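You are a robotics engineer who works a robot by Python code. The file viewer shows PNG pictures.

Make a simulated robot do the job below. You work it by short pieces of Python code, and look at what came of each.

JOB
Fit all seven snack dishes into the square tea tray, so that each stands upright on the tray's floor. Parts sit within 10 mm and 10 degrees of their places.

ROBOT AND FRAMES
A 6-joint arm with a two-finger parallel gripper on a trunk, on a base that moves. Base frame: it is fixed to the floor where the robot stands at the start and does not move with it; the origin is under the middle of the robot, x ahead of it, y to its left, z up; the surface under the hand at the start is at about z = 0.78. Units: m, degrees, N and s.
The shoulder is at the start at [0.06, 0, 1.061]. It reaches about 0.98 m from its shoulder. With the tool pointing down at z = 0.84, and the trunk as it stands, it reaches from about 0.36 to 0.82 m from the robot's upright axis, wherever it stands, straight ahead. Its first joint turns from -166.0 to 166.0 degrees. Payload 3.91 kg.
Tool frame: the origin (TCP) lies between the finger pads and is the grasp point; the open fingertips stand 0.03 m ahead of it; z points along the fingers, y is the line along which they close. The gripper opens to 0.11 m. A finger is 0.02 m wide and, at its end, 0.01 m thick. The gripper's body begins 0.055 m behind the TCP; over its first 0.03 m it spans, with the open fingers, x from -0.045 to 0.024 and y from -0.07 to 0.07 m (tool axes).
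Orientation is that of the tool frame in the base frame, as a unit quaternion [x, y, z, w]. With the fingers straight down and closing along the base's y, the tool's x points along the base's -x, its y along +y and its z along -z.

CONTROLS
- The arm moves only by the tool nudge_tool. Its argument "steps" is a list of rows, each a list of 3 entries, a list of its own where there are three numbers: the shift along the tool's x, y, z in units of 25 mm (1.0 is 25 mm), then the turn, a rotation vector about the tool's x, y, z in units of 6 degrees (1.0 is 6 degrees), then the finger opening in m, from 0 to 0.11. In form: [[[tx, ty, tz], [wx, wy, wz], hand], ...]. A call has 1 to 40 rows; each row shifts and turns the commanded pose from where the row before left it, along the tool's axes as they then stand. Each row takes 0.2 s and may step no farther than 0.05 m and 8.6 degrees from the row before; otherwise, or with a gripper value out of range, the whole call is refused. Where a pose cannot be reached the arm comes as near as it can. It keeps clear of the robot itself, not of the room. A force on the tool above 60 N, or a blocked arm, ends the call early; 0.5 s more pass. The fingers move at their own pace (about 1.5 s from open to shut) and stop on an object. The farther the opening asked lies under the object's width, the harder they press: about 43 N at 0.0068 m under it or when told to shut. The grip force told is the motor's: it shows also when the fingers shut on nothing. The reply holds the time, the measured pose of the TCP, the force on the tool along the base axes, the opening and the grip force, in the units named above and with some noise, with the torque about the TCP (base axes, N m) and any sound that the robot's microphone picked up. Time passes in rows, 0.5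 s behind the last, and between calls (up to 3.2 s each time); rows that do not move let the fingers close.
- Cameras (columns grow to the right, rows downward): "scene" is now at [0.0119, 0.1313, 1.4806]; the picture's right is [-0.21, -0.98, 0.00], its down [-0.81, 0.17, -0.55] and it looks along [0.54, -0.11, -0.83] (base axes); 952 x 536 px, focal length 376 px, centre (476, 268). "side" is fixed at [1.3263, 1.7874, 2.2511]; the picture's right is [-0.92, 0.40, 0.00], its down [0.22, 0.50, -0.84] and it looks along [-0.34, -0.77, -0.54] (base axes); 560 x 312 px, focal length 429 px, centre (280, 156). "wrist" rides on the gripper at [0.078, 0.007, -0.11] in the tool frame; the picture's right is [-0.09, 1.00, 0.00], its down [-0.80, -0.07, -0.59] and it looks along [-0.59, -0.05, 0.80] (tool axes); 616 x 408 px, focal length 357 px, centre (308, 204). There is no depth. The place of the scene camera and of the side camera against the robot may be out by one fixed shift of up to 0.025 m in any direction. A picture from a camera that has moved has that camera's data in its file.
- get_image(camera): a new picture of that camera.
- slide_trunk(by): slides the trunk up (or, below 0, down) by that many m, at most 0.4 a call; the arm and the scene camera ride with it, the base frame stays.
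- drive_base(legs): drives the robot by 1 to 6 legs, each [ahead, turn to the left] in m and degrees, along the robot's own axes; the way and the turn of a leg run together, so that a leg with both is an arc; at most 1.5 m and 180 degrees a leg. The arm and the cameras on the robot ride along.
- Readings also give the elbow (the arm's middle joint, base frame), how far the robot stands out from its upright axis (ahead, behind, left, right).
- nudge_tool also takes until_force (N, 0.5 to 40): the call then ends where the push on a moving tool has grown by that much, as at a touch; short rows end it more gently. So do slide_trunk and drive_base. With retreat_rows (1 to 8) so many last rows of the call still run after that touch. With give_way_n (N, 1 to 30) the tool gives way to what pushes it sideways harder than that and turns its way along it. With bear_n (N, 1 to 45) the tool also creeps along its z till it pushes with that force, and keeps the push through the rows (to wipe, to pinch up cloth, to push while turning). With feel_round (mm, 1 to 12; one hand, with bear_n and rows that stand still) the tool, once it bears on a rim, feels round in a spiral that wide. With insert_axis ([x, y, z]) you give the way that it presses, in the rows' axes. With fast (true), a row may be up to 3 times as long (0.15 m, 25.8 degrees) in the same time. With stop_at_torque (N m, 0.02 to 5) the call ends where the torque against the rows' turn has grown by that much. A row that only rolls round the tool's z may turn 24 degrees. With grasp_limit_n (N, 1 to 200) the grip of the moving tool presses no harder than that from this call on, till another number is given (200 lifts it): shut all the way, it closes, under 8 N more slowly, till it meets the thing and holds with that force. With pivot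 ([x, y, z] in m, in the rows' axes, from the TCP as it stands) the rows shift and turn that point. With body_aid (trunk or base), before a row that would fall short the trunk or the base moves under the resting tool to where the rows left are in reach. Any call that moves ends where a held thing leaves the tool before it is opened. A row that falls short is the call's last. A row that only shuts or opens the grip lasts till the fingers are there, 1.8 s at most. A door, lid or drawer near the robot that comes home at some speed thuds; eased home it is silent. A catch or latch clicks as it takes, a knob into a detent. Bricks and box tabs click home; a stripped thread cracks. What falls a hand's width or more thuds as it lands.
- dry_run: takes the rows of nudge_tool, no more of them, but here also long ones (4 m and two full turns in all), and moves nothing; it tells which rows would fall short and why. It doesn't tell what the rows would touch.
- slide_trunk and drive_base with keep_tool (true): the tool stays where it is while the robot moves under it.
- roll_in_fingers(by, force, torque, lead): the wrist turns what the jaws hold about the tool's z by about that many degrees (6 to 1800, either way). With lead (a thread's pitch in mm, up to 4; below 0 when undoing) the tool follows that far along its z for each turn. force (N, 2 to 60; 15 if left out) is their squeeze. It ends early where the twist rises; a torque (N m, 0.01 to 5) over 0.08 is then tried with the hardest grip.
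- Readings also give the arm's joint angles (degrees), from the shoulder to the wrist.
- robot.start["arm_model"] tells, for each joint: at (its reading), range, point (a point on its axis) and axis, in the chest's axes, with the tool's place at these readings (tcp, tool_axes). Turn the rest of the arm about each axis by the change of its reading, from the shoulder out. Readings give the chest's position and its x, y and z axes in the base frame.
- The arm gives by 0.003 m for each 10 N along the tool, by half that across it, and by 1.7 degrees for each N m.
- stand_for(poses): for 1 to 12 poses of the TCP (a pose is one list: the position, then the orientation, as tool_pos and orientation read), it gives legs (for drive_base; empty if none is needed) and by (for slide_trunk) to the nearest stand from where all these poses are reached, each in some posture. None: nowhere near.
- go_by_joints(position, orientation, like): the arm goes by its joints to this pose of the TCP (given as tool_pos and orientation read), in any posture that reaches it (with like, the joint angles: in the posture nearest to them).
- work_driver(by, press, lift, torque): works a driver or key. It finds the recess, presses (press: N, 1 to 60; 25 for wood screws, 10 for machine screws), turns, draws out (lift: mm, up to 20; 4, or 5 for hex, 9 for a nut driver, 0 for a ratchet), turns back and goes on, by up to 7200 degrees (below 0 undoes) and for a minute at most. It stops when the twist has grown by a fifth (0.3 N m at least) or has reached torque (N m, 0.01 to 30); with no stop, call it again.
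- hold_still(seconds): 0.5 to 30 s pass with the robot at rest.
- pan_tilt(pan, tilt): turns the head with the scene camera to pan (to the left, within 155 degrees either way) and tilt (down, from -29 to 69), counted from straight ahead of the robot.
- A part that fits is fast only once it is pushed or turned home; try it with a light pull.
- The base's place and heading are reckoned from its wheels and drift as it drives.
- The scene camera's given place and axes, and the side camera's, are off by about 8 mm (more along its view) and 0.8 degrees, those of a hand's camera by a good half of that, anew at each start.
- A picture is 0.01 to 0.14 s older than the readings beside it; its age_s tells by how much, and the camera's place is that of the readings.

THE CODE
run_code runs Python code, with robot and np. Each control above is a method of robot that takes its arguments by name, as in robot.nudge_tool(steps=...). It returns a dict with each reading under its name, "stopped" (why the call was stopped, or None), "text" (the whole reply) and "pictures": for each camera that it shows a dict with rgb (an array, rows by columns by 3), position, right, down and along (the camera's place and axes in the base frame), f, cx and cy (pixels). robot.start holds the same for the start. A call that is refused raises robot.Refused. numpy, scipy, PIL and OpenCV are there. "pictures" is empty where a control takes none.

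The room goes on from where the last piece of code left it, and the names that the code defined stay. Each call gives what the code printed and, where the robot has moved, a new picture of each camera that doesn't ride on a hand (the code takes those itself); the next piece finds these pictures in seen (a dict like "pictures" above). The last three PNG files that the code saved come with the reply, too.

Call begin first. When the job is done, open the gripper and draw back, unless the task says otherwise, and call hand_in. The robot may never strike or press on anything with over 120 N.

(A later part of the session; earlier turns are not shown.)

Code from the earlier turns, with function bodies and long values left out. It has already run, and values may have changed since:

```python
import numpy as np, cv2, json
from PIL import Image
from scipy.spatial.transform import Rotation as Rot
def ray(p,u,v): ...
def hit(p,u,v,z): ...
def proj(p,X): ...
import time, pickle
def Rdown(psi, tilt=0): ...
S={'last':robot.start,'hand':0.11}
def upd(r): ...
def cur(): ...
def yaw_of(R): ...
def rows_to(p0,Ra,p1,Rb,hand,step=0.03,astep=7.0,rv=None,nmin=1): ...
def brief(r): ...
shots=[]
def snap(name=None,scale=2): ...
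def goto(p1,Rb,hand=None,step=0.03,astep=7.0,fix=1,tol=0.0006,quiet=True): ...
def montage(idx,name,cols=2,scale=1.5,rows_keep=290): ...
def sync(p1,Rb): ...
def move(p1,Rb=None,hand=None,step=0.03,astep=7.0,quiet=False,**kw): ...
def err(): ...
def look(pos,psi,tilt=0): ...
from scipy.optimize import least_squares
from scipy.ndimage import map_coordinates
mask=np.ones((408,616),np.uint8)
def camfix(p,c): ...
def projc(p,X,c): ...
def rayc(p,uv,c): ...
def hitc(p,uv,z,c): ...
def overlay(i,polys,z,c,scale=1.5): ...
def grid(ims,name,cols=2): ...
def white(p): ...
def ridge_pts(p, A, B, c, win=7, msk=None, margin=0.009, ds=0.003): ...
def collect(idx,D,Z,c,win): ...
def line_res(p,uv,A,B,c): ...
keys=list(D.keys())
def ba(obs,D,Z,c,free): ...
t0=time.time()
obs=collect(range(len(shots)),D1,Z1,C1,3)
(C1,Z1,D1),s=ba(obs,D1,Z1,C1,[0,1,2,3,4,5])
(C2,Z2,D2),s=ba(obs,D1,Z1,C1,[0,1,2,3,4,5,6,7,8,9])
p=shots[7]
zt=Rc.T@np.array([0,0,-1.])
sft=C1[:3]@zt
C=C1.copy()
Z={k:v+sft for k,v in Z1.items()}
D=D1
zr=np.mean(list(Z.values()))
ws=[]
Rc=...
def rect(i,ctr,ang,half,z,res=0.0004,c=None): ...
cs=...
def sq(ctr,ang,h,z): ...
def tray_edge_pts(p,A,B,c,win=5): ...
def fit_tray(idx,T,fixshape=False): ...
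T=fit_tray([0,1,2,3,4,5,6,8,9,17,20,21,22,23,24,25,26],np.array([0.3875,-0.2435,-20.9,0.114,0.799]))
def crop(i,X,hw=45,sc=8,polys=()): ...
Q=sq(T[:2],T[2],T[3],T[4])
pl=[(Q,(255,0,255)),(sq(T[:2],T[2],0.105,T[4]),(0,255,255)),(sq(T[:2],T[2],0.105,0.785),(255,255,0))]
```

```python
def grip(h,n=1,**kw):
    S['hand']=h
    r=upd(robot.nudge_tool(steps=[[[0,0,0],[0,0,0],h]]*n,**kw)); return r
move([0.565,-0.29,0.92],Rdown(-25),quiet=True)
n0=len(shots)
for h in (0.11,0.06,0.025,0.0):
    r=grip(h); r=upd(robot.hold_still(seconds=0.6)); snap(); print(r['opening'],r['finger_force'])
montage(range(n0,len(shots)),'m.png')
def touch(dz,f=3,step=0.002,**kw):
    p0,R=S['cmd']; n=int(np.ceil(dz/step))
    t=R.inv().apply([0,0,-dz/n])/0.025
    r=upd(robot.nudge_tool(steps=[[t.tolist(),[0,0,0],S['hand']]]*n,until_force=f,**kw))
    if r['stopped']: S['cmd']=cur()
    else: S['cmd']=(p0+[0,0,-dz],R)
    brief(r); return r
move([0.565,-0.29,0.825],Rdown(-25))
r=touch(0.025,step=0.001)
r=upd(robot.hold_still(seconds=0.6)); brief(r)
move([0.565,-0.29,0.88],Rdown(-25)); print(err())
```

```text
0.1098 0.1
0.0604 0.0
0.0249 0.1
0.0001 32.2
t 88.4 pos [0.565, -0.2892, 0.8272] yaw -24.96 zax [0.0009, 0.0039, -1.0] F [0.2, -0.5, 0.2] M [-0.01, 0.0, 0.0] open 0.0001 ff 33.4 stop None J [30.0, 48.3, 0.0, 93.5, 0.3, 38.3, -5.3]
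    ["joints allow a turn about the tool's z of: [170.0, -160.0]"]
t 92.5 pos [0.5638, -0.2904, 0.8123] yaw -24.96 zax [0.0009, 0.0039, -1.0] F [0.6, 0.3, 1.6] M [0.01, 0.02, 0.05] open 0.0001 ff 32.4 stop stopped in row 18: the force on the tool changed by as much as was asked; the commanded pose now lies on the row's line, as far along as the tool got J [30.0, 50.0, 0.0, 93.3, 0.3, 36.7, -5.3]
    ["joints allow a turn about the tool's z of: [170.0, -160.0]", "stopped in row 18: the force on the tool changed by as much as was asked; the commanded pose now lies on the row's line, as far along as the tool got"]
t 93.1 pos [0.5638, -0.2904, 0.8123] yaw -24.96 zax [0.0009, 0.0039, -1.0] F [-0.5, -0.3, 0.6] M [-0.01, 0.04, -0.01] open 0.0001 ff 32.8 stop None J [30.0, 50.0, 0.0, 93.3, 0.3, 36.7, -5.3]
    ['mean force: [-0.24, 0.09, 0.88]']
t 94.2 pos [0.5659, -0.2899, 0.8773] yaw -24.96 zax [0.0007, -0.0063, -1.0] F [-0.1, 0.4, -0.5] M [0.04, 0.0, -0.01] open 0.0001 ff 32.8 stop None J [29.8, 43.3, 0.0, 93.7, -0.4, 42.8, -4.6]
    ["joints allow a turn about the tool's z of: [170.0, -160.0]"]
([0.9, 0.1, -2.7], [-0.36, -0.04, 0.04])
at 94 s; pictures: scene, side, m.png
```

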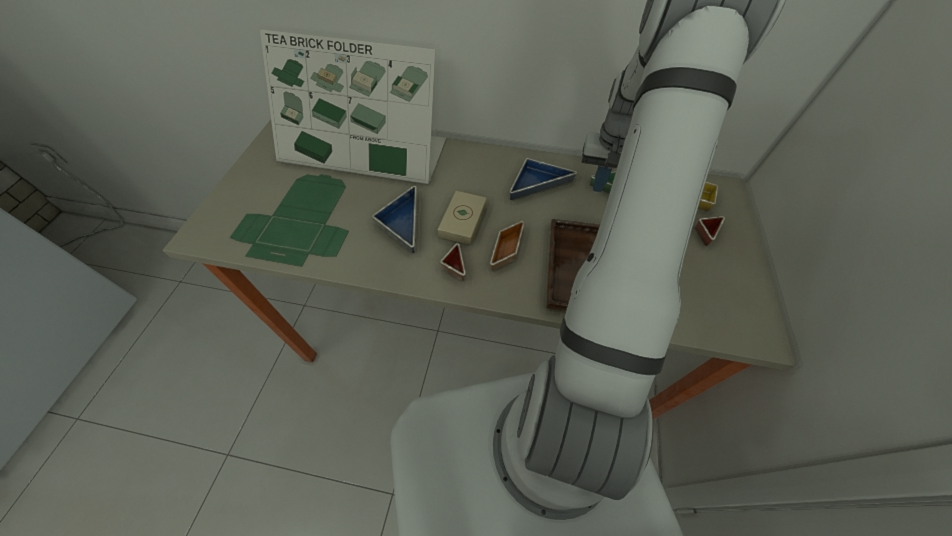

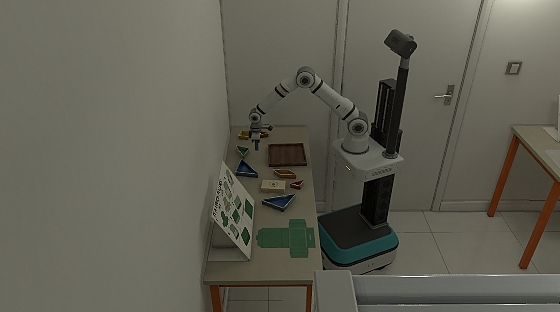

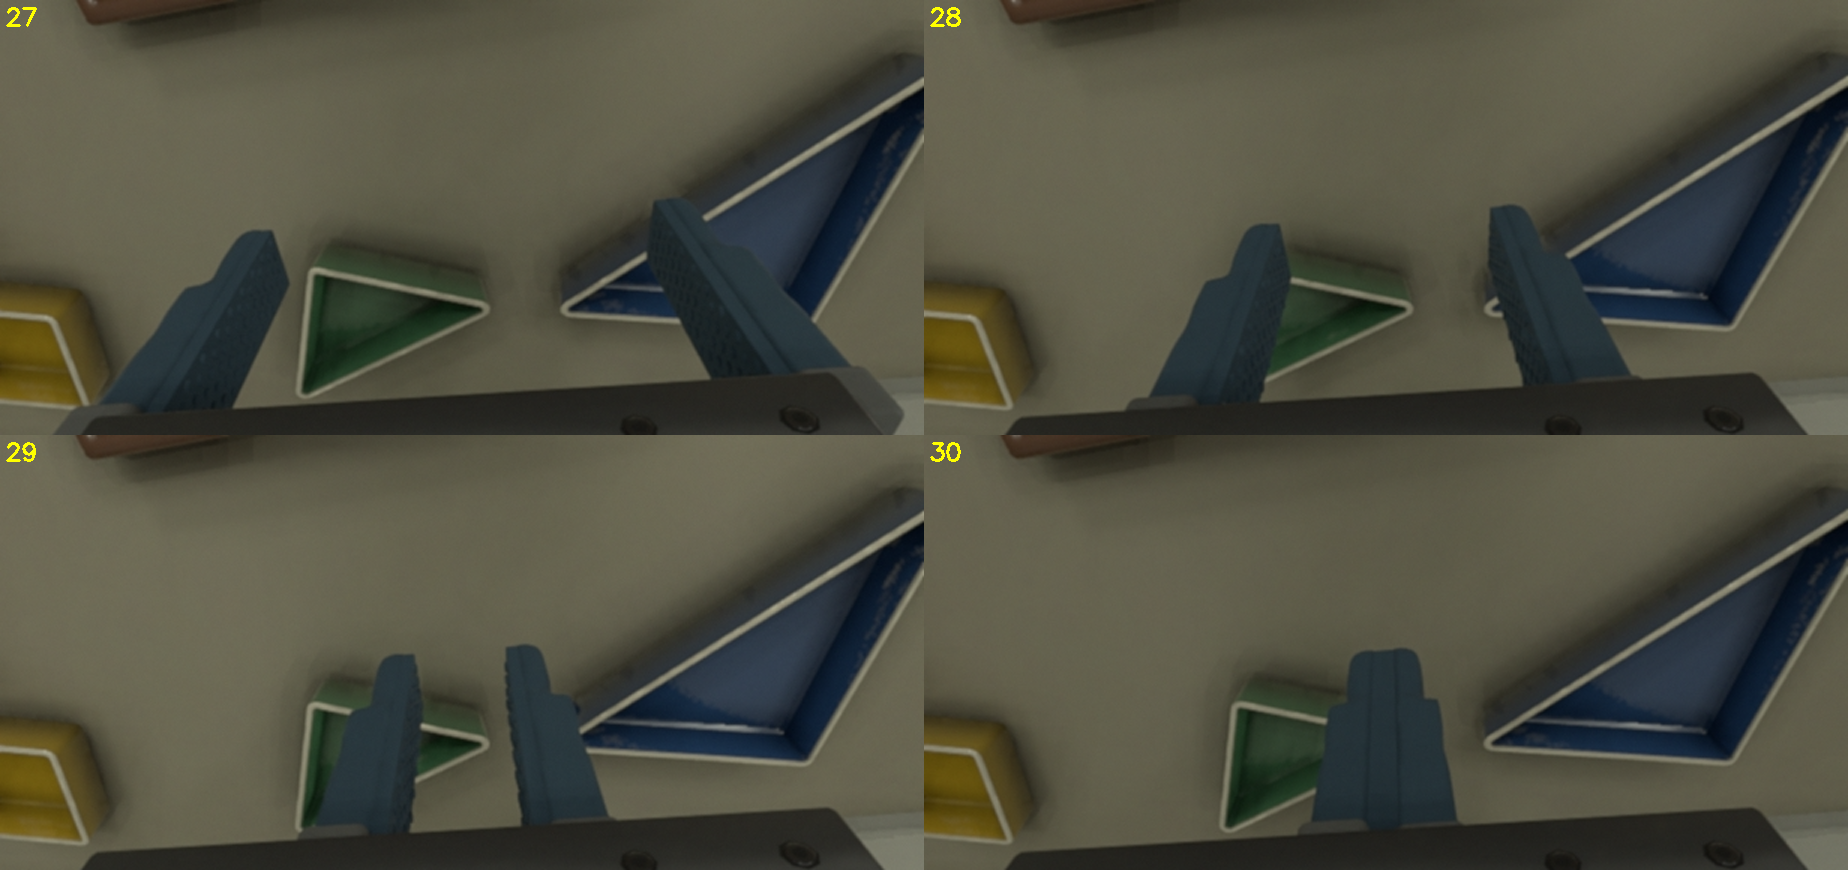

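```python
# nominal camera in the tool frame, averaged over all shots
Rs=[];ps=[]
for p in shots[1:]:
    o,Rc=camfix(p,np.zeros(10)); Rs.append((p['tool_R'].inv()*Rot.from_matrix(Rc)).as_quat()); ps.append(p['tool_R'].inv().apply(o-p['tool_pos']))
Rtc=Rot.from_quat(Rs).mean(); ptc=np.mean(ps,0); print(ptc,np.std(ps,0),Rtc.as_matrix().round(4))
PT={'position':ptc,'right':Rtc.as_matrix()[:,0],'down':Rtc.as_matrix()[:,1],'along':Rtc.as_matrix()[:,2],'f':356.8,'cx':308.,'cy':204.}
def toolpose(p):
    o,Rc=camfix(p,np.zeros(10)); R=Rot.from_matrix(Rc)*Rtc.inv(); return o-R.apply(ptc),R
print('cam in tool, fixed',camfix(PT,C)[0])
ims=[]
for i in (27,28,29,30):
    h=shots[i]['opening']
    for sgn in(-1,1):
        if i==30 and sgn==1: continue
        X=np.array([[0.01,sgn*h/2,0.03],[-0.01,sgn*h/2,0.03],[0.01,sgn*(h/2+0.01),0.03],[0.01,sgn*h/2,0.02],[0.01,sgn*h/2,0.0]])
        uv=projc(PT,X,C); u0,v0=(uv[0]-[35,15]).astype(int); sc=6
        im=cv2.resize(shots[i]['rgb'][v0:v0+70,u0:u0+70],None,fx=sc,fy=sc,interpolation=cv2.INTER_CUBIC); im=(255*(im/255.)**0.6).astype(np.uint8)
        for q in (uv-[u0,v0]+.5)*sc-.5: cv2.circle(im,tuple(map(int,q.round())),3,(255,0,0),-1)
        cv2.putText(im,f'{i} {u0} {v0}',(5,20),0,0.6,(255,255,0),1); ims.append(im)
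grid(ims,'f.png',4)
def touch(dz,f=3,step=0.001,**kw):
    p0,R=S['cmd']; n=int(np.ceil(dz/step))
    t=R.inv().apply([0,0,-dz/n])/0.025
    r=upd(robot.nudge_tool(steps=[[t.tolist(),[0,0,0],S['hand']]]*n,until_force=f,**kw))
    if r['stopped']: S['cmd']=(np.r_[p0[:2],r['tool_pos'][2]],R)
    else: S['cmd']=(p0+[0,0,-dz],R)
    brief(r); return r
sync([0.44,-0.26,0.90],Rdown(-21))
move([0.40,-0.25,0.86],quiet=True); move([0.40,-0.25,0.828],quiet=True)
r=touch(0.02)
move([0.40,-0.25,0.87],quiet=True)
a=np.radians(T[2]); EX=np.array([np.cos(a),np.sin(a)]); EY=np.array([-np.sin(a),np.cos(a)])
q=T[:2]+EX*0.1095
sync([q[0],q[1],0.87],Rdown(-21)); move([q[0],q[1],0.843],quiet=True)
r=touch(0.02)
move([q[0],q[1],0.89])
```

```text
[ 0.07828312  0.0063866  -0.1100044 ] [0.00067983 0.00090446 0.00097846] [[-8.800e-02 -8.009e-01 -5.923e-01]
 [ 9.961e-01 -7.090e-02 -5.210e-02]
 [-3.000e-04 -5.946e-01  8.041e-01]]
cam in tool, fixed [ 0.08035721  0.00648225 -0.1099977 ]
t 99.7 pos [0.3997, -0.2489, 0.8183] yaw -20.98 zax [0.0007, 0.0039, -1.0] F [-1.0, 0.5, 1.0] M [-0.04, 0.01, -0.01] open 0.0001 ff 32.8 stop stopped in row 10: the force on the tool changed by as much as was asked; the commanded pose now lies on the row's line, as far along as the tool got J [36.4, 36.0, 0.0, 125.0, 0.3, 19.2, -15.6]
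    ["joints allow a turn about the tool's z of: [190.0, -150.0]", "stopped in row 10: the force on the tool changed by as much as was asked; the commanded pose now lies on the row's line, as far along as the tool got"]
t 104.5 pos [0.4895, -0.2826, 0.8366] yaw -20.98 zax [0.0007, 0.0039, -1.0] F [-0.8, -0.1, 0.0] M [-0.01, -0.03, 0.01] open 0.0001 ff 32.6 stop stopped in row 8: the force on the tool changed by as much as was asked; the commanded pose now lies on the row's line, as far along as the tool got J [33.3, 41.1, 0.0, 107.7, 0.2, 31.3, -12.4]
    ["joints allow a turn about the tool's z of: [180.0, -160.0]", "stopped in row 8: the force on the tool changed by as much as was asked; the commanded pose now lies on the row's line, as far along as the tool got"]
t 105.4 pos [0.49, -0.2815, 0.8897] yaw -20.98 zax [0.0007, 0.0039, -1.0] F [0.3, -0.2, 0.3] M [0.0, 0.01, 0.04] open 0.0001 ff 32.2 stop None J [33.3, 35.1, 0.0, 107.7, 0.2, 37.3, -12.4]
    ["joints allow a turn about the tool's z of: [180.0, -160.0]"]
at 105 s; pictures: scene, side, f.png
```

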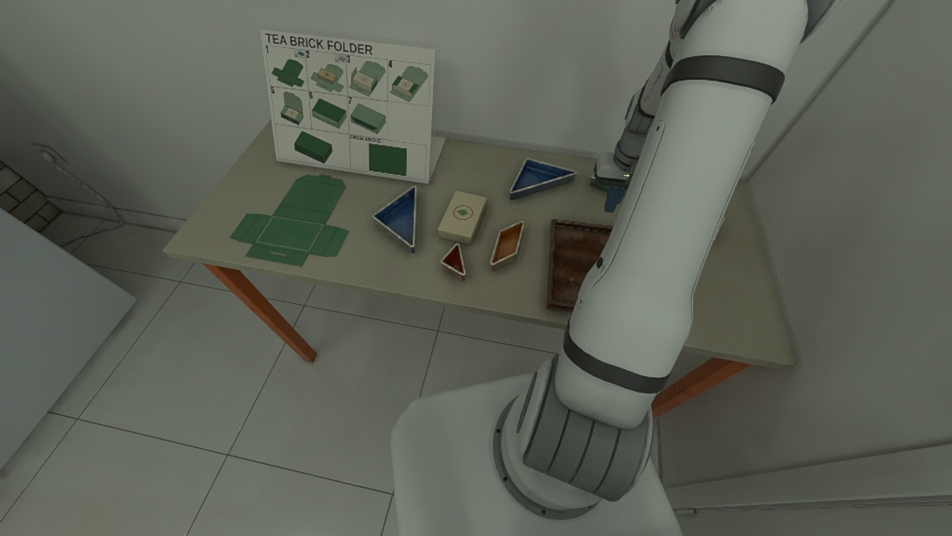

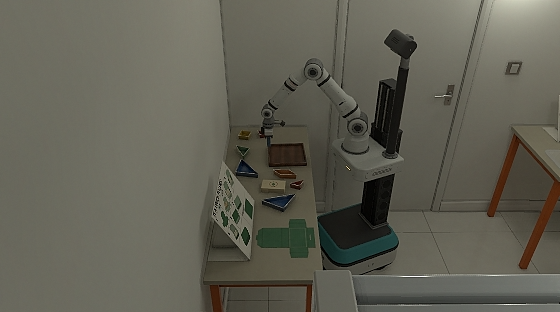

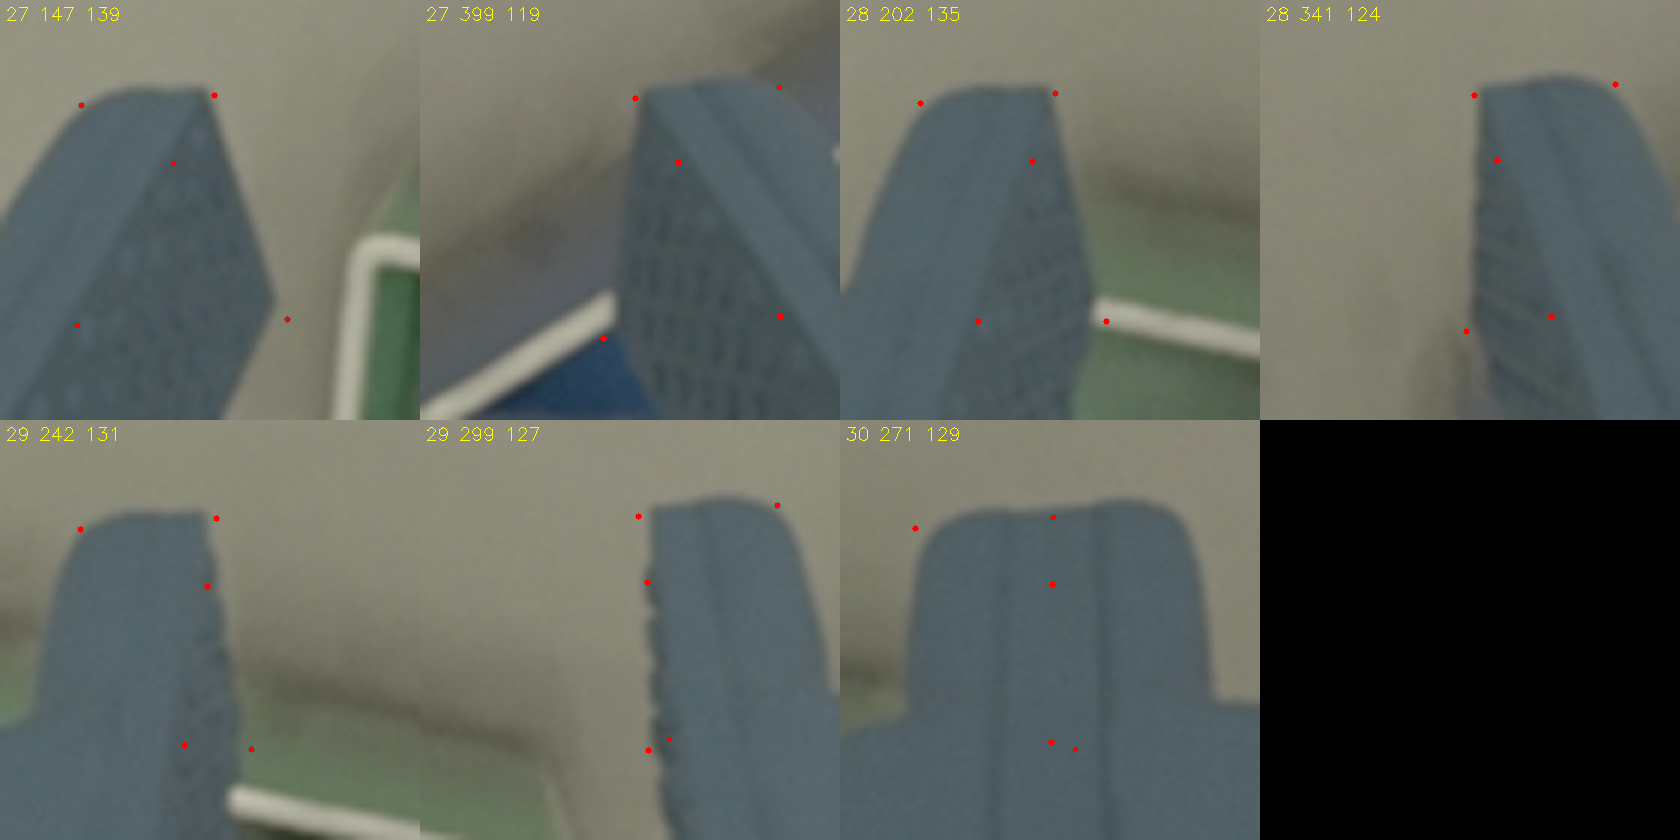

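```python
m=(D['blueB'][1]+D['blueB'][2])/2
move([0.55,-0.24,0.90],quiet=True)
sync([m[0],m[1],0.89],Rdown(-21)); move([m[0],m[1],0.851],quiet=True)
r=touch(0.018,f=3)
r=upd(robot.hold_still(seconds=0.6)); brief(r)
move([m[0],m[1],0.92],quiet=True)
# shapes
A0=0.2068; dc=0.00255
def inset(P,d):
    P=np.array(P,float); n=len(P); out=[]
    for i in range(n):
        a=P[i]-P[i-1]; b=P[(i+1)%n]-P[i]; a/=np.linalg.norm(a); b/=np.linalg.norm(b)
        na=np.array([-a[1],a[0]]); nb=np.array([-b[1],b[0]])
        out.append(P[i]+d*(na+nb)/(1+na@nb))
    return np.array(out)
LAY={'L1':[(2,2),(4,0),(4,4)],'L2':[(2,2),(0,0),(4,0)],'M':[(0,4),(0,2),(2,4)],'Q':[(2,2),(3,3),(2,4),(1,3)],'S1':[(3,3),(4,4),(2,4)],'S2':[(2,2),(1,3),(1,1)],'P':[(0,0),(1,1),(1,3),(0,2)]}
LAY={k:(np.array(v,float)-2)*A0/4 for k,v in LAY.items()}
def rot2(a): a=np.radians(a); return np.array([[np.cos(a),-np.sin(a)],[np.sin(a),np.cos(a)]])
def rigid(A,B):
    a=A-A.mean(0); b=B-B.mean(0); th=np.degrees(np.arctan2((a[:,0]*b[:,1]-a[:,1]*b[:,0]).sum(),(a*b).sum())); return th,B.mean(0),np.abs(a@rot2(th).T-b).max()
for d,s_ in [('blueA','L1'),('blueB','L2'),('green','M'),('yellow','Q'),('redA','S1'),('redB','S2'),('orange','P')]:
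    print(d,rigid(inset(LAY[s_],dc),D[d]))
    v=D[d]; print('   edge dirs',[round(float(np.degrees(np.arctan2(*(v[(e+1)%len(v)]-v[e])[::-1]))),1) for e in range(len(v))])
for ro in(180,90):
    print(ro)
    for k,v in LAY.items():
        w=v@rot2(T[2]+ro).T+T[:2]; print(k,w.round(3).tolist(),[round(float(np.degrees(np.arctan2(*(w[(e+1)%len(w)]-w[e])[::-1]))),1) for e in range(len(w))])
# room walls from the wrist pictures (table edge at the wall)
print(hitc(shots[18],np.array([(1232-924,1265-870),(1848-924,1092-870),(924-924,885-870)])/1.5,0.779,C))
print(hitc(shots[15],np.array([(250,832-435),(900,725-435)])/1.5,0.779,C), hitc(shots[13],np.array([(290,285),(430,398)])/1.5,0.779,C))
```

```text
t 111.7 pos [0.6478, -0.1949, 0.8389] yaw -20.98 zax [0.0007, 0.0039, -1.0] F [-0.4, -0.8, 0.1] M [-0.03, -0.01, 0.04] open 0.0001 ff 32.6 stop stopped in row 14: the force on the tool changed by as much as was asked; the commanded pose now lies on the row's line, as far along as the tool got J [18.5, 50.8, 0.0, 85.1, 0.2, 44.2, 2.4]
    ["joints allow a turn about the tool's z of: [170.0, -170.0]", "stopped in row 14: the force on the tool changed by as much as was asked; the commanded pose now lies on the row's line, as far along as the tool got"]
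t 112.3 pos [0.6478, -0.1949, 0.8389] yaw -20.98 zax [0.0007, 0.0039, -1.0] F [-0.2, -0.5, 1.5] M [0.0, 0.0, -0.02] open 0.0001 ff 32.2 stop None J [18.5, 50.8, 0.0, 85.1, 0.2, 44.2, 2.4]
    ['mean force: [-0.37, -0.23, 1.12]']
blueA (np.float64(-98.76602292473687), array([0.61173391, 0.16506547]), np.float64(0.00027515176956855597))
   edge dirs [-143.7, -8.8, 126.3]
blueB (np.float64(-79.36587931212254), array([ 0.67825719, -0.18959284]), np.float64(0.00013761156887126536))
   edge dirs [145.7, -79.4, 55.6]
green (np.float64(45.829942791334325), array([ 0.62409654, -0.38217302]), np.float64(0.00031144583655493593))
   edge dirs [-44.0, 90.7, -134.1]
yellow (np.float64(-82.76971043711225), array([ 0.54191907, -0.56712949]), np.float64(0.00020976172337846839))
   edge dirs [-37.6, 51.9, 142.2, -127.5]
redA (np.float64(178.31483049678616), array([0.46198662, 0.06606098]), np.float64(0.0001538947733793275))
   edge dirs [-136.7, -1.7, 133.3]
redB (np.float64(40.87966075030071), array([ 0.43429934, -0.53026889]), np.float64(0.00019634924333978426))
   edge dirs [175.9, -49.1, 85.9]
orange (np.float64(-117.00547441871097), array([ 0.48451446, -0.05760592]), np.float64(0.0003138277924944338))
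   edge dirs [-72.1, -27.1, 108.1, 153.0]
180
L1 [[0.388, -0.243], [0.328, -0.11], [0.254, -0.303]] [114.2, -110.8, 24.2]
L2 [[0.388, -0.243], [0.521, -0.183], [0.328, -0.11]] [24.2, 159.2, -65.8]
M [[0.448, -0.377], [0.484, -0.28], [0.351, -0.34]] [69.2, -155.8, -20.8]
Q [[0.388, -0.243], [0.321, -0.273], [0.351, -0.34], [0.418, -0.31]] [-155.8, -65.8, 24.2, 114.2]
S1 [[0.321, -0.273], [0.254, -0.303], [0.351, -0.34]] [-155.8, -20.8, 114.2]
S2 [[0.388, -0.243], [0.418, -0.31], [0.454, -0.213]] [-65.8, 69.2, -155.8]
P [[0.521, -0.183], [0.454, -0.213], [0.418, -0.31], [0.484, -0.28]] [-155.8, -110.8, 24.2, 69.2]
90
L1 [[0.388, -0.243], [0.521, -0.183], [0.328, -0.11]] [24.2, 159.2, -65.8]
L2 [[0.388, -0.243], [0.448, -0.377], [0.521, -0.183]] [-65.8, 69.2, -155.8]
M [[0.254, -0.303], [0.351, -0.34], [0.291, -0.207]] [-20.8, 114.2, -110.8]
Q [[0.388, -0.243], [0.358, -0.177], [0.291, -0.207], [0.321, -0.273]] [114.2, -155.8, -65.8, 24.2]
S1 [[0.358, -0.177], [0.328, -0.11], [0.291, -0.207]] [114.2, -110.8, 24.2]
S2 [[0.388, -0.243], [0.321, -0.273], [0.418, -0.31]] [-155.8, -20.8, 114.2]
P [[0.448, -0.377], [0.418, -0.31], [0.321, -0.273], [0.351, -0.34]] [114.2, 159.2, -65.8, -20.8]
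[[ 0.58002482 -0.73794386  0.779     ]
 [ 0.75537143 -0.35141526  0.779     ]
 [ 0.32172661 -0.63043064  0.779     ]]
[[ 0.72620965 -0.42526846  0.779     ]
 [ 0.90161024  0.00107314  0.779     ]] [[0.73133237 0.08771884 0.779     ]
 [0.79105976 0.21672354 0.779     ]]
at 113 s; pictures: scene, side
```

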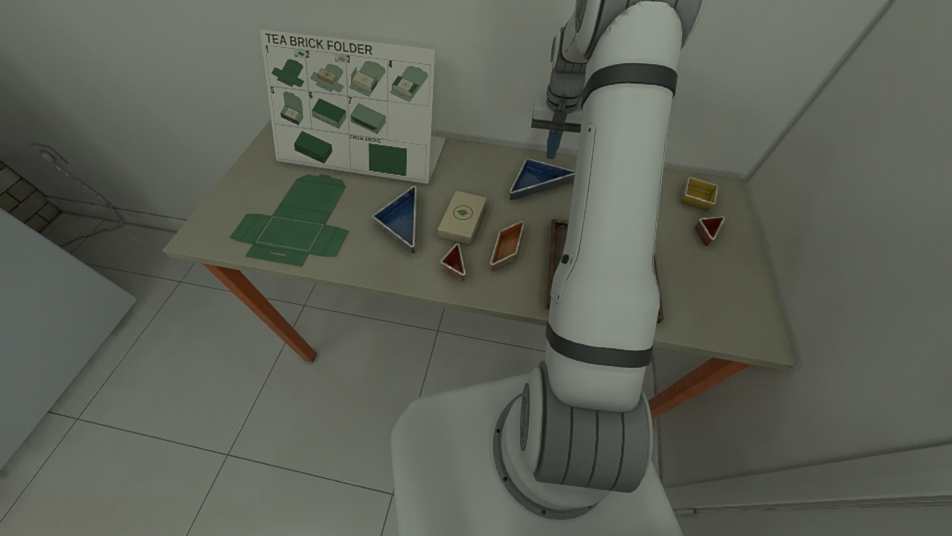

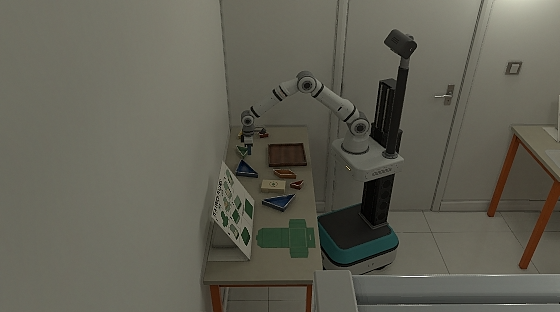

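```python
cmds={7:[0.47,-0.06,0.95],8:[0.47,-0.01,0.95],9:[0.5,0.03,0.95],10:[0.53,0.03,0.95],11:[0.46,0.08,0.93],12:[0.56,0.17,0.97],13:[0.57,0.14,0.97],14:[0.62,-0.1,0.97],15:[0.64,-0.17,0.96],16:[0.58,-0.33,0.95],17:[0.58,-0.3,0.96],18:[0.51,-0.5,0.96],19:[0.44,-0.48,0.95],20:[0.43,-0.49,0.95],23:[0.48,-0.17,0.93],24:[0.42,-0.16,0.93],25:[0.4,-0.17,0.95]}
for i,c in cmds.items():
    p=shots[i]; tp,R=toolpose(p)
    ob=[o for o in obs if o[0]==i]
    def f(x):
        return np.concatenate([line_res(p,uv,np.r_[D[k][e],zr]-x,np.r_[D[k][(e+1)%len(D[k])],zr]-x,C) for _,k,e,uv,wd in ob])
    s=least_squares(f,np.zeros(3),loss='soft_l1',f_scale=0.5,x_scale=1e-3)
    print(i,'cam-cmd',((tp-c)*1e3).round(1),'read-cmd',((p['tool_pos']-c)*1e3).round(1),'read-cam',((p['tool_pos']-tp)*1e3).round(1),'img-cam',(s.x*1e3).round(1),'res',np.median(abs(s.fun)).round(2),'rot read-cam',np.degrees((p['tool_R']*R.inv()).as_rotvec()).round(2))
```

```text
7 cam-cmd [-0.4 -0.   1.2] read-cmd [-0.4  1.2  0.6] read-cam [ 0.   1.2 -0.6] img-cam [0.2 0.9 0.3] res 0.11 rot read-cam [-0.07 -0.17  0.08]
8 cam-cmd [-0.8 -0.3 -0.2] read-cmd [-1.  0. -1.] read-cam [-0.2  0.3 -0.8] img-cam [0.1 0.5 0. ] res 0.1 rot read-cam [ 0.05  0.04 -0.1 ]
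9 cam-cmd [-0.7 -1.  -1.1] read-cmd [-0.9  0.1  0.7] read-cam [-0.2  1.1  1.8] img-cam [0.  0.  1.3] res 0.12 rot read-cam [-0.03  0.05  0.06]
10 cam-cmd [-0.7 -0.7 -0.5] read-cmd [ 0.6  0.4 -1.3] read-cam [ 1.3  1.1 -0.8] img-cam [-0.1 -0.1  0.9] res 0.1 rot read-cam [0.15 0.05 0.03]
11 cam-cmd [-0.2  0.8  0.2] read-cmd [-0.6  1.4 -0.4] read-cam [-0.4  0.6 -0.6] img-cam [ 0.1 -0.6  0.4] res 0.12 rot read-cam [-0.05  0.01  0.06]
12 cam-cmd [-1.1 -0.1  0.1] read-cmd [-1.4  0.4  0. ] read-cam [-0.3  0.5 -0.1] img-cam [ 0.5  0.3 -0.6] res 0.11 rot read-cam [ 0.01 -0.16  0.1 ]
13 cam-cmd [0.9 1.3 1.4] read-cmd [1.7 1.2 0.6] read-cam [ 0.8 -0.1 -0.8] img-cam [-0.5 -0.6 -1.4] res 0.07 rot read-cam [ 0.    0.04 -0.06]
14 cam-cmd [ 1.   0.2 -0.2] read-cmd [ 0.4 -0.2 -0.5] read-cam [-0.6 -0.4 -0.3] img-cam [-0.7 -0.1  0.3] res 0.16 rot read-cam [0.07 0.   0.07]
15 cam-cmd [-0.   1.7 -0.8] read-cmd [ 0.1  3.1 -1.9] read-cam [ 0.1  1.4 -1.1] img-cam [ 0.3 -0.1 -0.3] res 0.12 rot read-cam [ 0.18 -0.05 -0.  ]
16 cam-cmd [ 1.2  0.3 -0.3] read-cmd [ 1.1 -0.4 -0.9] read-cam [-0.1 -0.7 -0.6] img-cam [-1.5  0.9 -0.7] res 0.15 rot read-cam [-0.04 -0.05  0.01]
17 cam-cmd [0.4 0.2 0.8] read-cmd [1.3 0.3 1.3] read-cam [0.9 0.1 0.5] img-cam [ 0.7 -0.3 -0.6] res 0.26 rot read-cam [ 0.02 -0.01  0.16]
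18 cam-cmd [-0.5 -0.8  1. ] read-cmd [ 0.9 -0.7 -1.3] read-cam [ 1.4  0.1 -2.3] img-cam [ 0.6  0.1 -1.2] res 0.17 rot read-cam [-0.1  -0.18 -0.02]
19 cam-cmd [ 0.5 -0.  -0.7] read-cmd [ 0.9  0.5 -0.4] read-cam [0.4 0.5 0.3] img-cam [-0.6  0.5  0.5] res 0.12 rot read-cam [ 0.05 -0.12 -0.12]
20 cam-cmd [-1.   1.2  0.2] read-cmd [ 0.   0.9 -0.3] read-cam [ 1.  -0.3 -0.5] img-cam [ 0.2 -0.2 -0.2] res 0.1 rot read-cam [-0.22  0.06  0.08]
23 cam-cmd [-0.2 -0.3 -0.7] read-cmd [ 0.9  0.2 -1.8] read-cam [ 1.1  0.5 -1.1] img-cam [0.1 0.3 0.3] res 0.06 rot read-cam [ 0.02 -0.01  0.11]
24 cam-cmd [-1.  -0.3  0.2] read-cmd [ 0.2 -0.1  0.4] read-cam [1.2 0.2 0.2] img-cam [ 0.  -0.3  0.8] res 0.04 rot read-cam [-0.09 -0.03 -0.01]
25 cam-cmd [-0.6  0.3 -0.5] read-cmd [ 0.7  0.2 -1.2] read-cam [ 1.3 -0.1 -0.7] img-cam [ 0.3 -0.  -0.4] res 0.05 rot read-cam [0.07 0.12 0.  ]
at 113 s; pictures: none, as the robot has not moved
```

```python
from scipy.optimize import linprog
OT,RT=camfix(PT,C)
ROLE={'blueA':'L1','blueB':'L2','green':'M','yellow':'Q','redB':'S2','redA':'S1','orange':'P'}
ROLE={'blueA':'L1','blueB':'L2','green':'M','yellow':'Q','redA':'S2','redB':'S1','orange':'P'}
# vertex order so that model edge numbers follow the layout; yellow: its edge 3 becomes Q's edge 2
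D0={k:v.copy() for k,v in D.items()}; D0['yellow']=np.roll(D0['yellow'],-1,0)
NOM={k:LAY[r]@rot2(180).T for k,r in ROLE.items()}          # in tray axes
CEN={k:inset(v,dc).mean(0) for k,v in NOM.items()}
RIM={k:inset(v,dc)-CEN[k] for k,v in NOM.items()}
OUT={k:inset(v,0.00095)-CEN[k] for k,v in NOM.items()}
W={}   # x,y,z,yaw,rx,ry
for k in NOM:
    th,c,e=rigid(RIM[k],D0[k]); W[k]=np.array([c[0],c[1],zr,th,0,0]); print(k,W[k].round(4),round(e,4))
W['tray']=np.array([T[0],T[1],T[4],T[2],0,0]); TH=T[3]
RIM['tray']=np.array([(-1,-1),(1,-1),(1,1),(-1,1)])*TH
def Rof(w): return Rot.from_rotvec(np.radians([w[4],w[5],0]))*Rot.from_euler('z',w[3],degrees=True)
def pts3(k,w,P=None,dz=0):
    P=RIM[k] if P is None else P
    return Rof(w).apply(np.c_[P,np.full(len(P),dz)])+w[:3]
def fmask(h):
    m=np.ones((408,616),np.uint8)
    cv2.fillPoly(m,[np.array([(0,408),(0,272),(616,238),(616,408)])],0)
    for sg in(-1,1):
        for (z0,z1,t,w) in((0.0,0.033,0.0115,0.011),(-0.06,0.008,0.0165,0.012),(-0.06,-0.02,0.019,0.012)):
            X=np.array([[x,sg*(h/2+y),z] for x in(-w,w) for y in(0,t) for z in(z0,z1)])
            cv2.fillConvexPoly(m,cv2.convexHull(projc(PT,X,C).round().astype(np.int32)),0)
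    return cv2.erode(m,np.ones((3,3),np.uint8))
def snap(name=None,scale=2):
    r=robot.get_image(camera='wrist'); p=r['pictures']['wrist']
    p['tool_pos'],p['tool_R']=cur(); p['opening']=S['last']['opening']; p['cmd']=S['cmd']
    shots.append(p); return len(shots)-1
def vpose(i):
    p=shots[i]; tp,R=toolpose(p)
    if 'cmd' in p:
        tp=0.35*tp+0.25*p['tool_pos']+0.4*p['cmd'][0]
    return tp,R
def vcam(i,pose):
    p=shots[i]; tp,R=pose; M=(R*Rtc).as_matrix(); white(p)
    return {'rgb':p['rgb'],'wh':p['wh'],'position':tp+R.apply(ptc),'right':M[:,0],'down':M[:,1],'along':M[:,2],'f':p['f'],'cx':p['cx'],'cy':p['cy']}
def occl(q,k,w):
    X=np.vstack([pts3(k,w,OUT[k]*1.0+np.sign(OUT[k])*0.001,0.002),pts3(k,w,OUT[k],-0.028)])
    o,Rc=camfix(q,C)
    if ((X-o)@Rc[:,2]).min()<0.02: return None
    return cv2.convexHull(np.clip(projc(q,X,C),-3000,3000).round().astype(np.int32))
def gather(i,pose,ents,win,held=None):
    global mask
    q=vcam(i,pose); m=fmask(shots[i]['opening']); out=[]
    mh=m.copy()
    if held:
        h=occl(q,held,ents[held])
        if h is not None and ents[held][2]>ZT+0.004: cv2.fillConvexPoly(mh,h,0)
    for k,w in ents.items():
        X=pts3(k,w); n=len(X)
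        for e in range(n):
            A,B=X[e],X[(e+1)%n]
            if k=='tray':
                o,_=camfix(q,C); nw=np.cross(B-A,[0,0,1]); nw/=np.linalg.norm(nw)
                if (o-A)@nw>-0.01: continue
                mt=m.copy()
                for k2,w2 in ents.items():
                    if k2!='tray':
                        h=occl(q,k2,w2)
                        if h is not None: cv2.fillConvexPoly(mt,h,0)
                old=mask; mask=mt; uv=tray_edge_pts(q,A,B,C,min(win,5)); mask=old
            else:
                uv,wd=ridge_pts(q,A,B,C,win,m if k==held else mh,margin=0.008,ds=0.0025)
            if len(uv)>=3:
                _,d=rayc(PT,uv,C); out.append((i,k,e,d/np.linalg.norm(d,axis=1)[:,None],uv))
    return out
ZT=zr+0.006
def solve(idx,ents,sig,held=None,wins=(7,3,3),vs=(0.0007,0.12),verbose=True):
    # ents: name->pose; sig: name->6 prior sigmas (0 = fixed)
    e0={k:v.copy() for k,v in ents.items()}; v0={i:vpose(i) for i in idx}
    fr=[(k,j) for k in ents for j in range(6) if sig.get(k,[0]*6)[j]>0]
    sg=np.array([sig[k][j] for k,j in fr]+([vs[0]]*3+[vs[1]]*3)*len(idx)); x=np.zeros(len(sg))
    def un(x):
        y=x*sg; E={k:v.copy() for k,v in e0.items()}
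        for (k,j),d in zip(fr,y): E[k][j]+=d
        V={}
        for a,i in enumerate(idx):
            d=y[len(fr)+6*a:len(fr)+6*a+6]; V[i]=(v0[i][0]+d[:3],Rot.from_rotvec(np.radians(d[3:]))*v0[i][1])
        return E,V
    for win in wins:
        E,V=un(x); ob=sum([gather(i,V[i],E,win,held) for i in idx],[])
        def res(x):
            E,V=un(x); X={k:pts3(k,w) for k,w in E.items()}; M={i:V[i][1].as_matrix() for i in idx}; out=[]
            for i,k,e,d,uv in ob:
                A=(X[k][e]-V[i][0])@M[i]-OT; B=(X[k][(e+1)%len(X[k])]-V[i][0])@M[i]-OT
                n=np.array([A[1]*B[2]-A[2]*B[1],A[2]*B[0]-A[0]*B[2],A[0]*B[1]-A[1]*B[0]]); out.append(d@n/np.linalg.norm(n)*356.8)
            return out
        wt=np.concatenate([np.full(len(o[3]),0.5 if o[1]=='tray' else 1.0) for o in ob]) if ob else np.zeros(0)
        def f(x):
            r=np.concatenate(res(x)) if ob else np.zeros(0)
            r=np.sign(r)*np.sqrt(0.25*np.log1p((r/0.5)**2)) if win<=3 else np.sign(r)*np.sqrt(2*(np.sqrt(1+r*r)-1))
            return np.r_[r*wt/0.8,x]
        x=least_squares(f,x,max_nfev=25,diff_step=None).x
    E,V=un(x)
    if verbose:
        rr=res(x)
        for k in E:
            a=[r for r,o in zip(rr,ob) if o[1]==k]
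            if a: print('  ',k,'edges',sorted(set(o[2] for o in ob if o[1]==k)),'n',sum(map(len,a)),'med %.2f'%np.median(abs(np.concatenate(a))),'moved',((E[k]-e0[k])*[1e3,1e3,1e3,1,1,1]).round(1).tolist())
    return E,V,ob
def show(i,pose,ents,scale=2,extra=()):
    q=vcam(i,pose); im=cv2.resize(q['rgb'][:290],None,fx=scale,fy=scale,interpolation=cv2.INTER_CUBIC); im=(255*(im/255.)**0.75).astype(np.uint8)
    o,Rc=camfix(q,C)
    for X,col in [(pts3(k,w),(255,0,255)) for k,w in ents.items()]+list(extra):
        for e in range(len(X)):
            Xs=X[e]+np.linspace(0,1,25)[:,None]*(X[(e+1)%len(X)]-X[e]); Xs=Xs[(Xs-o)@Rc[:,2]>0.03]
            for u in (projc(q,Xs,C)+0.5)*scale-0.5:
                if abs(u).max()<4000: cv2.circle(im,tuple(map(int,u.round())),1,col,-1)
    cv2.putText(im,str(i),(5,25),0,0.8,(255,255,0),2)
    return im
HI=0.1055
def intray(w,wt):
    return rot2(-wt[3])@(w[:2]-wt[:2]), (w[3]-wt[3]+180)%360-180
def adj():
    out=[]; ks=list(NOM)
    for a in ks:
        for e in range(len(NOM[a])):
            A,B=NOM[a][e],NOM[a][(e+1)%len(NOM[a])]; t=(B-A)/np.linalg.norm(B-A); n=np.array([t[1],-t[0]])
            if abs(abs(A@n)-A0/2)<1e-6 and abs(n).max()>0.99: out.append((a,'wall',n,e,None))
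            for b in ks[ks.index(a)+1:]:
                for g in range(len(NOM[b])):
                    P,Q_=NOM[b][g],NOM[b][(g+1)%len(NOM[b])]
                    if abs((P-A)@n)<1e-6 and abs((Q_-A)@n)<1e-6 and min((B-A)@t,(P-A)@t)-max(0,(Q_-A)@t)>1e-3: out.append((a,b,n,e,g))
    return out
ADJ=adj()
def plan(fixed,wts=None):
    # fixed: name->(centre,yaw) in tray axes. Soft max-min gap for the others.
    fr=[k for k in NOM if k not in fixed]
    def gaps(x):
        P={k:OUT[k]@rot2(fixed[k][1]).T+fixed[k][0] for k in fixed}
        for j,k in enumerate(fr): P[k]=OUT[k]+CEN[k]+x[2*j:2*j+2]*1e-3
        G={}
        for a,b,n,e,g in ADJ:
            if b=='wall': G[(a,'wall%d'%e)]=(HI-(P[a]@n).max())*1e3
            else:
                t=np.array([-n[1],n[0]]); ea=P[a][[e,(e+1)%len(P[a])]]; eb=P[b][[(g+1)%len(P[b]),g]]
                lo=max(ea[0]@t,eb[0]@t); hi=min(ea[1]@t,eb[1]@t)
                G[(a,b)]=min(np.interp(s,eb@t,eb@n)-np.interp(s,ea@t,ea@n) for s in(lo,hi))*1e3
        return G
    def f(x):
        G=gaps(x); return np.array([np.exp(-(v-(wts or {}).get(k[0],0)-(wts or {}).get(k[1],0))/1.5) for k,v in G.items()])
    x=least_squares(f,np.zeros(2*len(fr))).x if fr else np.zeros(0)
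    return {k:CEN[k]+x[2*j:2*j+2]*1e-3 for j,k in enumerate(fr)},{k:round(float(v),1) for k,v in gaps(x).items()}
tg,G=plan({},{'green':0.7}); print({k:((v-CEN[k])*1e3).round(1).tolist() for k,v in tg.items()}); print(G)
```

```text
blueA [ 0.6117  0.1651  0.8078 81.234   0.      0.    ] 0.0003
blueB [  0.6783  -0.1896   0.8078 100.6341   0.       0.    ] 0.0001
green [   0.6241   -0.3822    0.8078 -134.1701    0.        0.    ] 0.0003
yellow [   0.5419   -0.5671    0.8078 -172.7697    0.        0.    ] 0.0002
redA [ 4.62000e-01  6.61000e-02  8.07800e-01 -9.16852e+01  0.00000e+00
  0.00000e+00] 0.0002
redB [  0.4343  -0.5303   0.8078 -49.1203   0.       0.    ] 0.0002
orange [ 4.84500e-01 -5.76000e-02  8.07800e-01  6.29945e+01  0.00000e+00
  0.00000e+00] 0.0003
{'blueA': [-1.2, 1.1], 'blueB': [-1.1, 1.2], 'green': [0.1, -0.1], 'yellow': [-1.1, 0.4], 'redA': [-0.2, 0.8], 'redB': [-1.5, -0.5], 'orange': [0.5, 2.0]}
{('blueA', 'blueB'): 2.1, ('blueA', 'wall1'): 1.8, ('blueA', 'yellow'): 2.5, ('blueA', 'redB'): 2.8, ('blueB', 'redA'): 2.8, ('blueB', 'orange'): 2.5, ('blueB', 'wall1'): 1.8, ('green', 'wall0'): 2.9, ('green', 'yellow'): 3.2, ('green', 'orange'): 3.2, ('green', 'wall2'): 2.9, ('yellow', 'redB'): 2.8, ('yellow', 'redA'): 2.8, ('redA', 'orange'): 2.6, ('redB', 'wall1'): 2.6, ('orange', 'wall3'): 2.6}
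at 113 s; pictures: none, as the robot has not moved
```

```python
def wrap(a): return (a+180)%360-180
def graspxy(k,w,e,s=None):
    V=RIM[k]; A,B=V[e],V[(e+1)%len(V)]; t=(B-A)/np.linalg.norm(B-A)
    if s is None: s=(-A)@t
    g=rot2(w[3])@(A+s*t)+w[:2]; return g,wrap(w[3]+np.degrees(np.arctan2(t[1],t[0])))
def near(psi,ref): return ref+wrap(psi-ref)
def travel(p1,psi1,step=0.03,astep=6.0,hand=None):
    # straight move with the yaw going the way that keeps the last joint in range
    p0,Ra=S['cmd']; p1=np.array(p1,float)
    az0=np.degrees(np.arctan2(p0[1],p0[0]-0.06)); az1=np.degrees(np.arctan2(p1[1],p1[0]-0.06))
    a0=near(yaw_of(Ra),az0); a1=near(psi1,az1); assert abs(a1-az1)<166,(a1,az1)
    n=int(max(1,np.ceil(np.linalg.norm(p1-p0)/step*1.5),np.ceil(abs(a1-a0)/astep*1.5)))
    if hand is not None: S['hand']=hand
    rows=[]; pp,RR=p0,Ra
    for j in range(1,n+1):
        u=j/n; u=u*u*(3-2*u); pn=p0+(p1-p0)*u; Rn=Rdown(a0+(a1-a0)*u)
        rows+=rows_to(pp,RR,pn,Rn,S['hand'],0.045,8.3); pp,RR=pn,Rn
    while rows:
        r=upd(robot.nudge_tool(steps=rows[:40])); rows=rows[40:]
        if r['stopped']: S['cmd']=cur(); brief(r); raise RuntimeError('stopped')
    S['cmd']=(p1,Rdown(a1)); return r
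def rest(t=0.6):
    return upd(robot.hold_still(seconds=t))
FREE=[0.003,0.003,0.001,1.5,0,0]
def hover(k,e,flip,s=None,z=0.875,op=0.02):
    g,psi=graspxy(k,W[k],e,s); psi=wrap(psi+180*flip)
    travel([g[0],g[1],0.93],psi,hand=op)
    sync([g[0],g[1],0.905],Rdown(psi))
    move([g[0],g[1],z],quiet=True); rest(); i=snap()
    E,V,ob=solve([i],{k:W[k]},{k:FREE},vs=(1e-5,0.05)); W[k]=E[k]
    g2,psi2=graspxy(k,W[k],e,s); psi2=wrap(psi2+180*flip)
    g2=g2-(V[i][0][:2]-S['cmd'][0][:2])
    print('grasp',g2.round(4),round(psi2,1),'shift',((g2-g)*1e3).round(1),'J',S['last']['joint angles'])
    Image.fromarray(show(i,V[i],E)).save('a.png'); S['g']=(g2,psi2)
hover('blueA',0,0)
```

```text
blueA edges [0, 1, 2] n 147 med 0.09 moved [0.8, 0.7, 1.2, 0.0, 0.0, 0.0]
grasp [0.5858 0.2019] -143.7 shift [ 1.2 -0.2] J [-21.2, 41.5, 0.0, 98.0, -0.1, 40.5, 165.1]
at 122 s; pictures: scene, side, a.png
```

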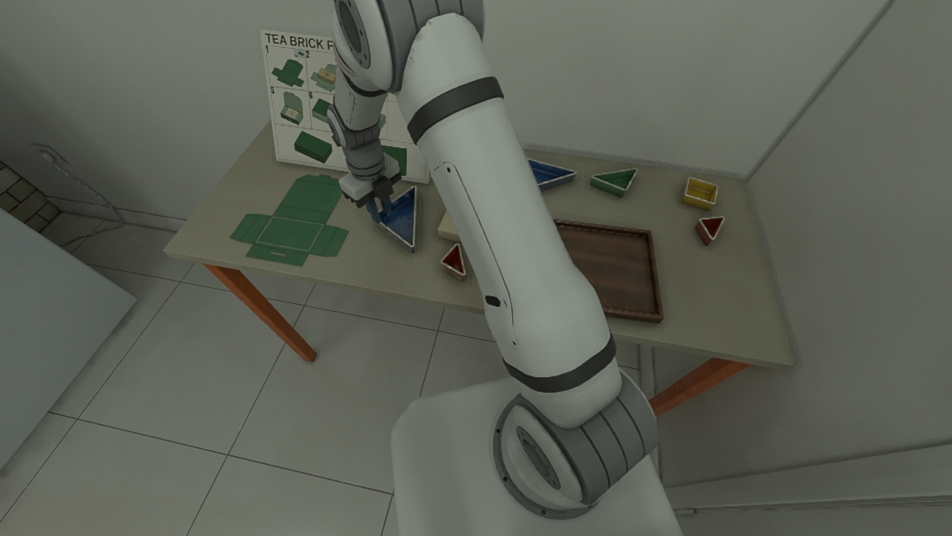

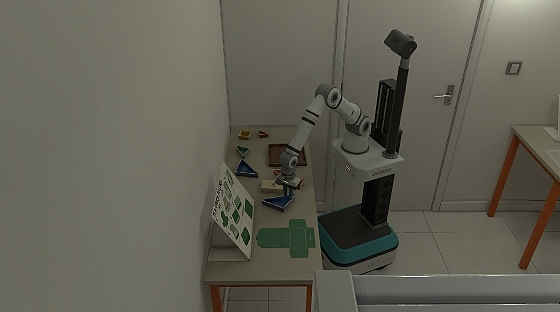

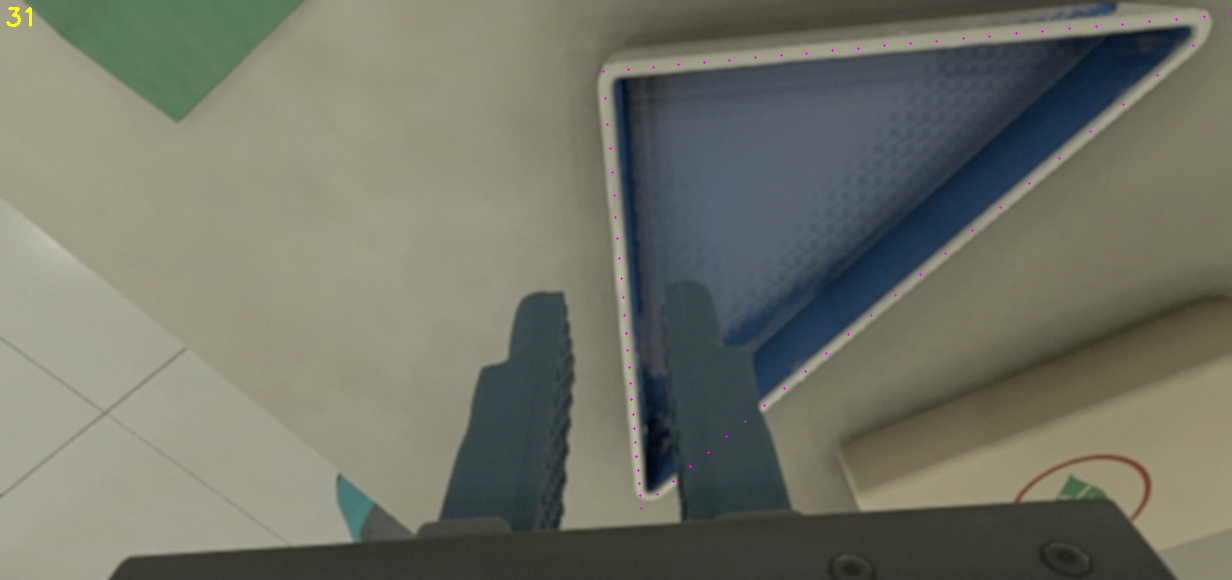

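```python
def inhand(k,guess_pose=None,verbose=True):
    # pose of the held dish in the tool frame, from one picture
    i=snap(); tp,R=vpose(i)
    Rh,ph=S['held']; w=wfrom(R*Rh,tp+R.apply(ph))
    E,V,ob=solve([i],{k:w},{k:[0.002,0.002,0.002,1.5,2,2]},held=k,wins=(9,5,3),vs=(1e-6,1e-4),verbose=verbose)
    w=E[k]; S['held']=(R.inv()*Rof(w),R.inv().apply(w[:3]-tp))
    if verbose: print('held tilt',w[4:].round(2),'centre in tool',(S['held'][1]*1e3).round(1))
    return i,V[i],E
def wfrom(R,p):
    z=R.apply([0,0,1]); ax=np.cross([0,0,1],z); s_=np.linalg.norm(ax); rv=ax/s_*np.arcsin(s_) if s_>1e-9 else np.zeros(3)
    m=(Rot.from_rotvec(rv).inv()*R).as_matrix()
    return np.r_[p,np.degrees(np.arctan2(m[1,0],m[0,0])),np.degrees(rv[:2])]
def pinch(k,zg=0.822):
    g,psi=S['g']
    move([g[0],g[1],0.846],Rdown(psi),step=0.015,quiet=True)
    r=touch(0.846-zg,f=4,step=0.003)
    if r['stopped']: raise RuntimeError('touched')
    r=grip(0.0); r=rest(0.8); brief(r)
    p,R=S['cmd']; S['held']=(R.inv()*Rof(W[k]),R.inv().apply(W[k][:3]-p)); S['zg']=zg
    i,v,E=inhand(k); S['held0']=S['held']
    return show(i,v,E)
def lift(k,dz=0.06):
    p,R=S['cmd']
    move(p+[0,0,0.012],step=0.004,quiet=True); r=move(p+[0,0,dz],step=0.012,quiet=True); r=rest(1.0); brief(r)
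    i,v,E=inhand(k); return show(i,v,E)
a=pinch('blueA'); b=lift('blueA',0.02); grid([a,b],'a.png',1)
```

```text
t 125.4 pos [0.5854, 0.2013, 0.8204] yaw -143.64 zax [-0.0013, -0.0025, -1.0] F [-0.2, -0.7, 0.1] M [-0.04, 0.03, -0.02] open 0.0201 ff 0.0 stop None J [-21.1, 47.0, 0.0, 97.8, -0.2, 35.3, 165.0]
    ["joints allow a turn about the tool's z of: [0.0, -330.0]"]
t 127.0 pos [0.5856, 0.2023, 0.8235] yaw -143.89 zax [0.0164, -0.0115, -0.9998] F [-0.5, 0.9, 2.9] M [-0.38, -0.55, -0.1] open 0.0038 ff 43.0 stop None J [-21.4, 46.6, 0.0, 98.2, -1.8, 34.6, 166.8]
    ['mean force: [-0.6, -0.3, 3.95]']
   blueA edges [1] n 35 med 0.04 moved [0.3, 1.8, -1.7, 0.4, 1.0, 0.5]
held tilt [ 0.31 -0.5 ] centre in tool [ 1.4 43.6 14.7]
t 129.8 pos [0.5853, 0.2021, 0.8411] yaw -143.89 zax [-0.0013, -0.0025, -1.0] F [0.6, -1.3, -2.1] M [0.04, 0.05, 0.04] open 0.0034 ff 42.6 stop None J [-21.0, 44.9, 0.0, 97.8, 0.1, 37.4, 164.7]
    ['mean force: [0.28, 0.03, -1.84]']
   blueA edges [0, 1] n 41 med 0.07 moved [1.7, -0.3, -1.7, 0.2, 1.0, 1.1]
held tilt [2.07 1.61] centre in tool [ 2.6 44.9 16.3]
at 130 s; pictures: scene, side, a.png
```

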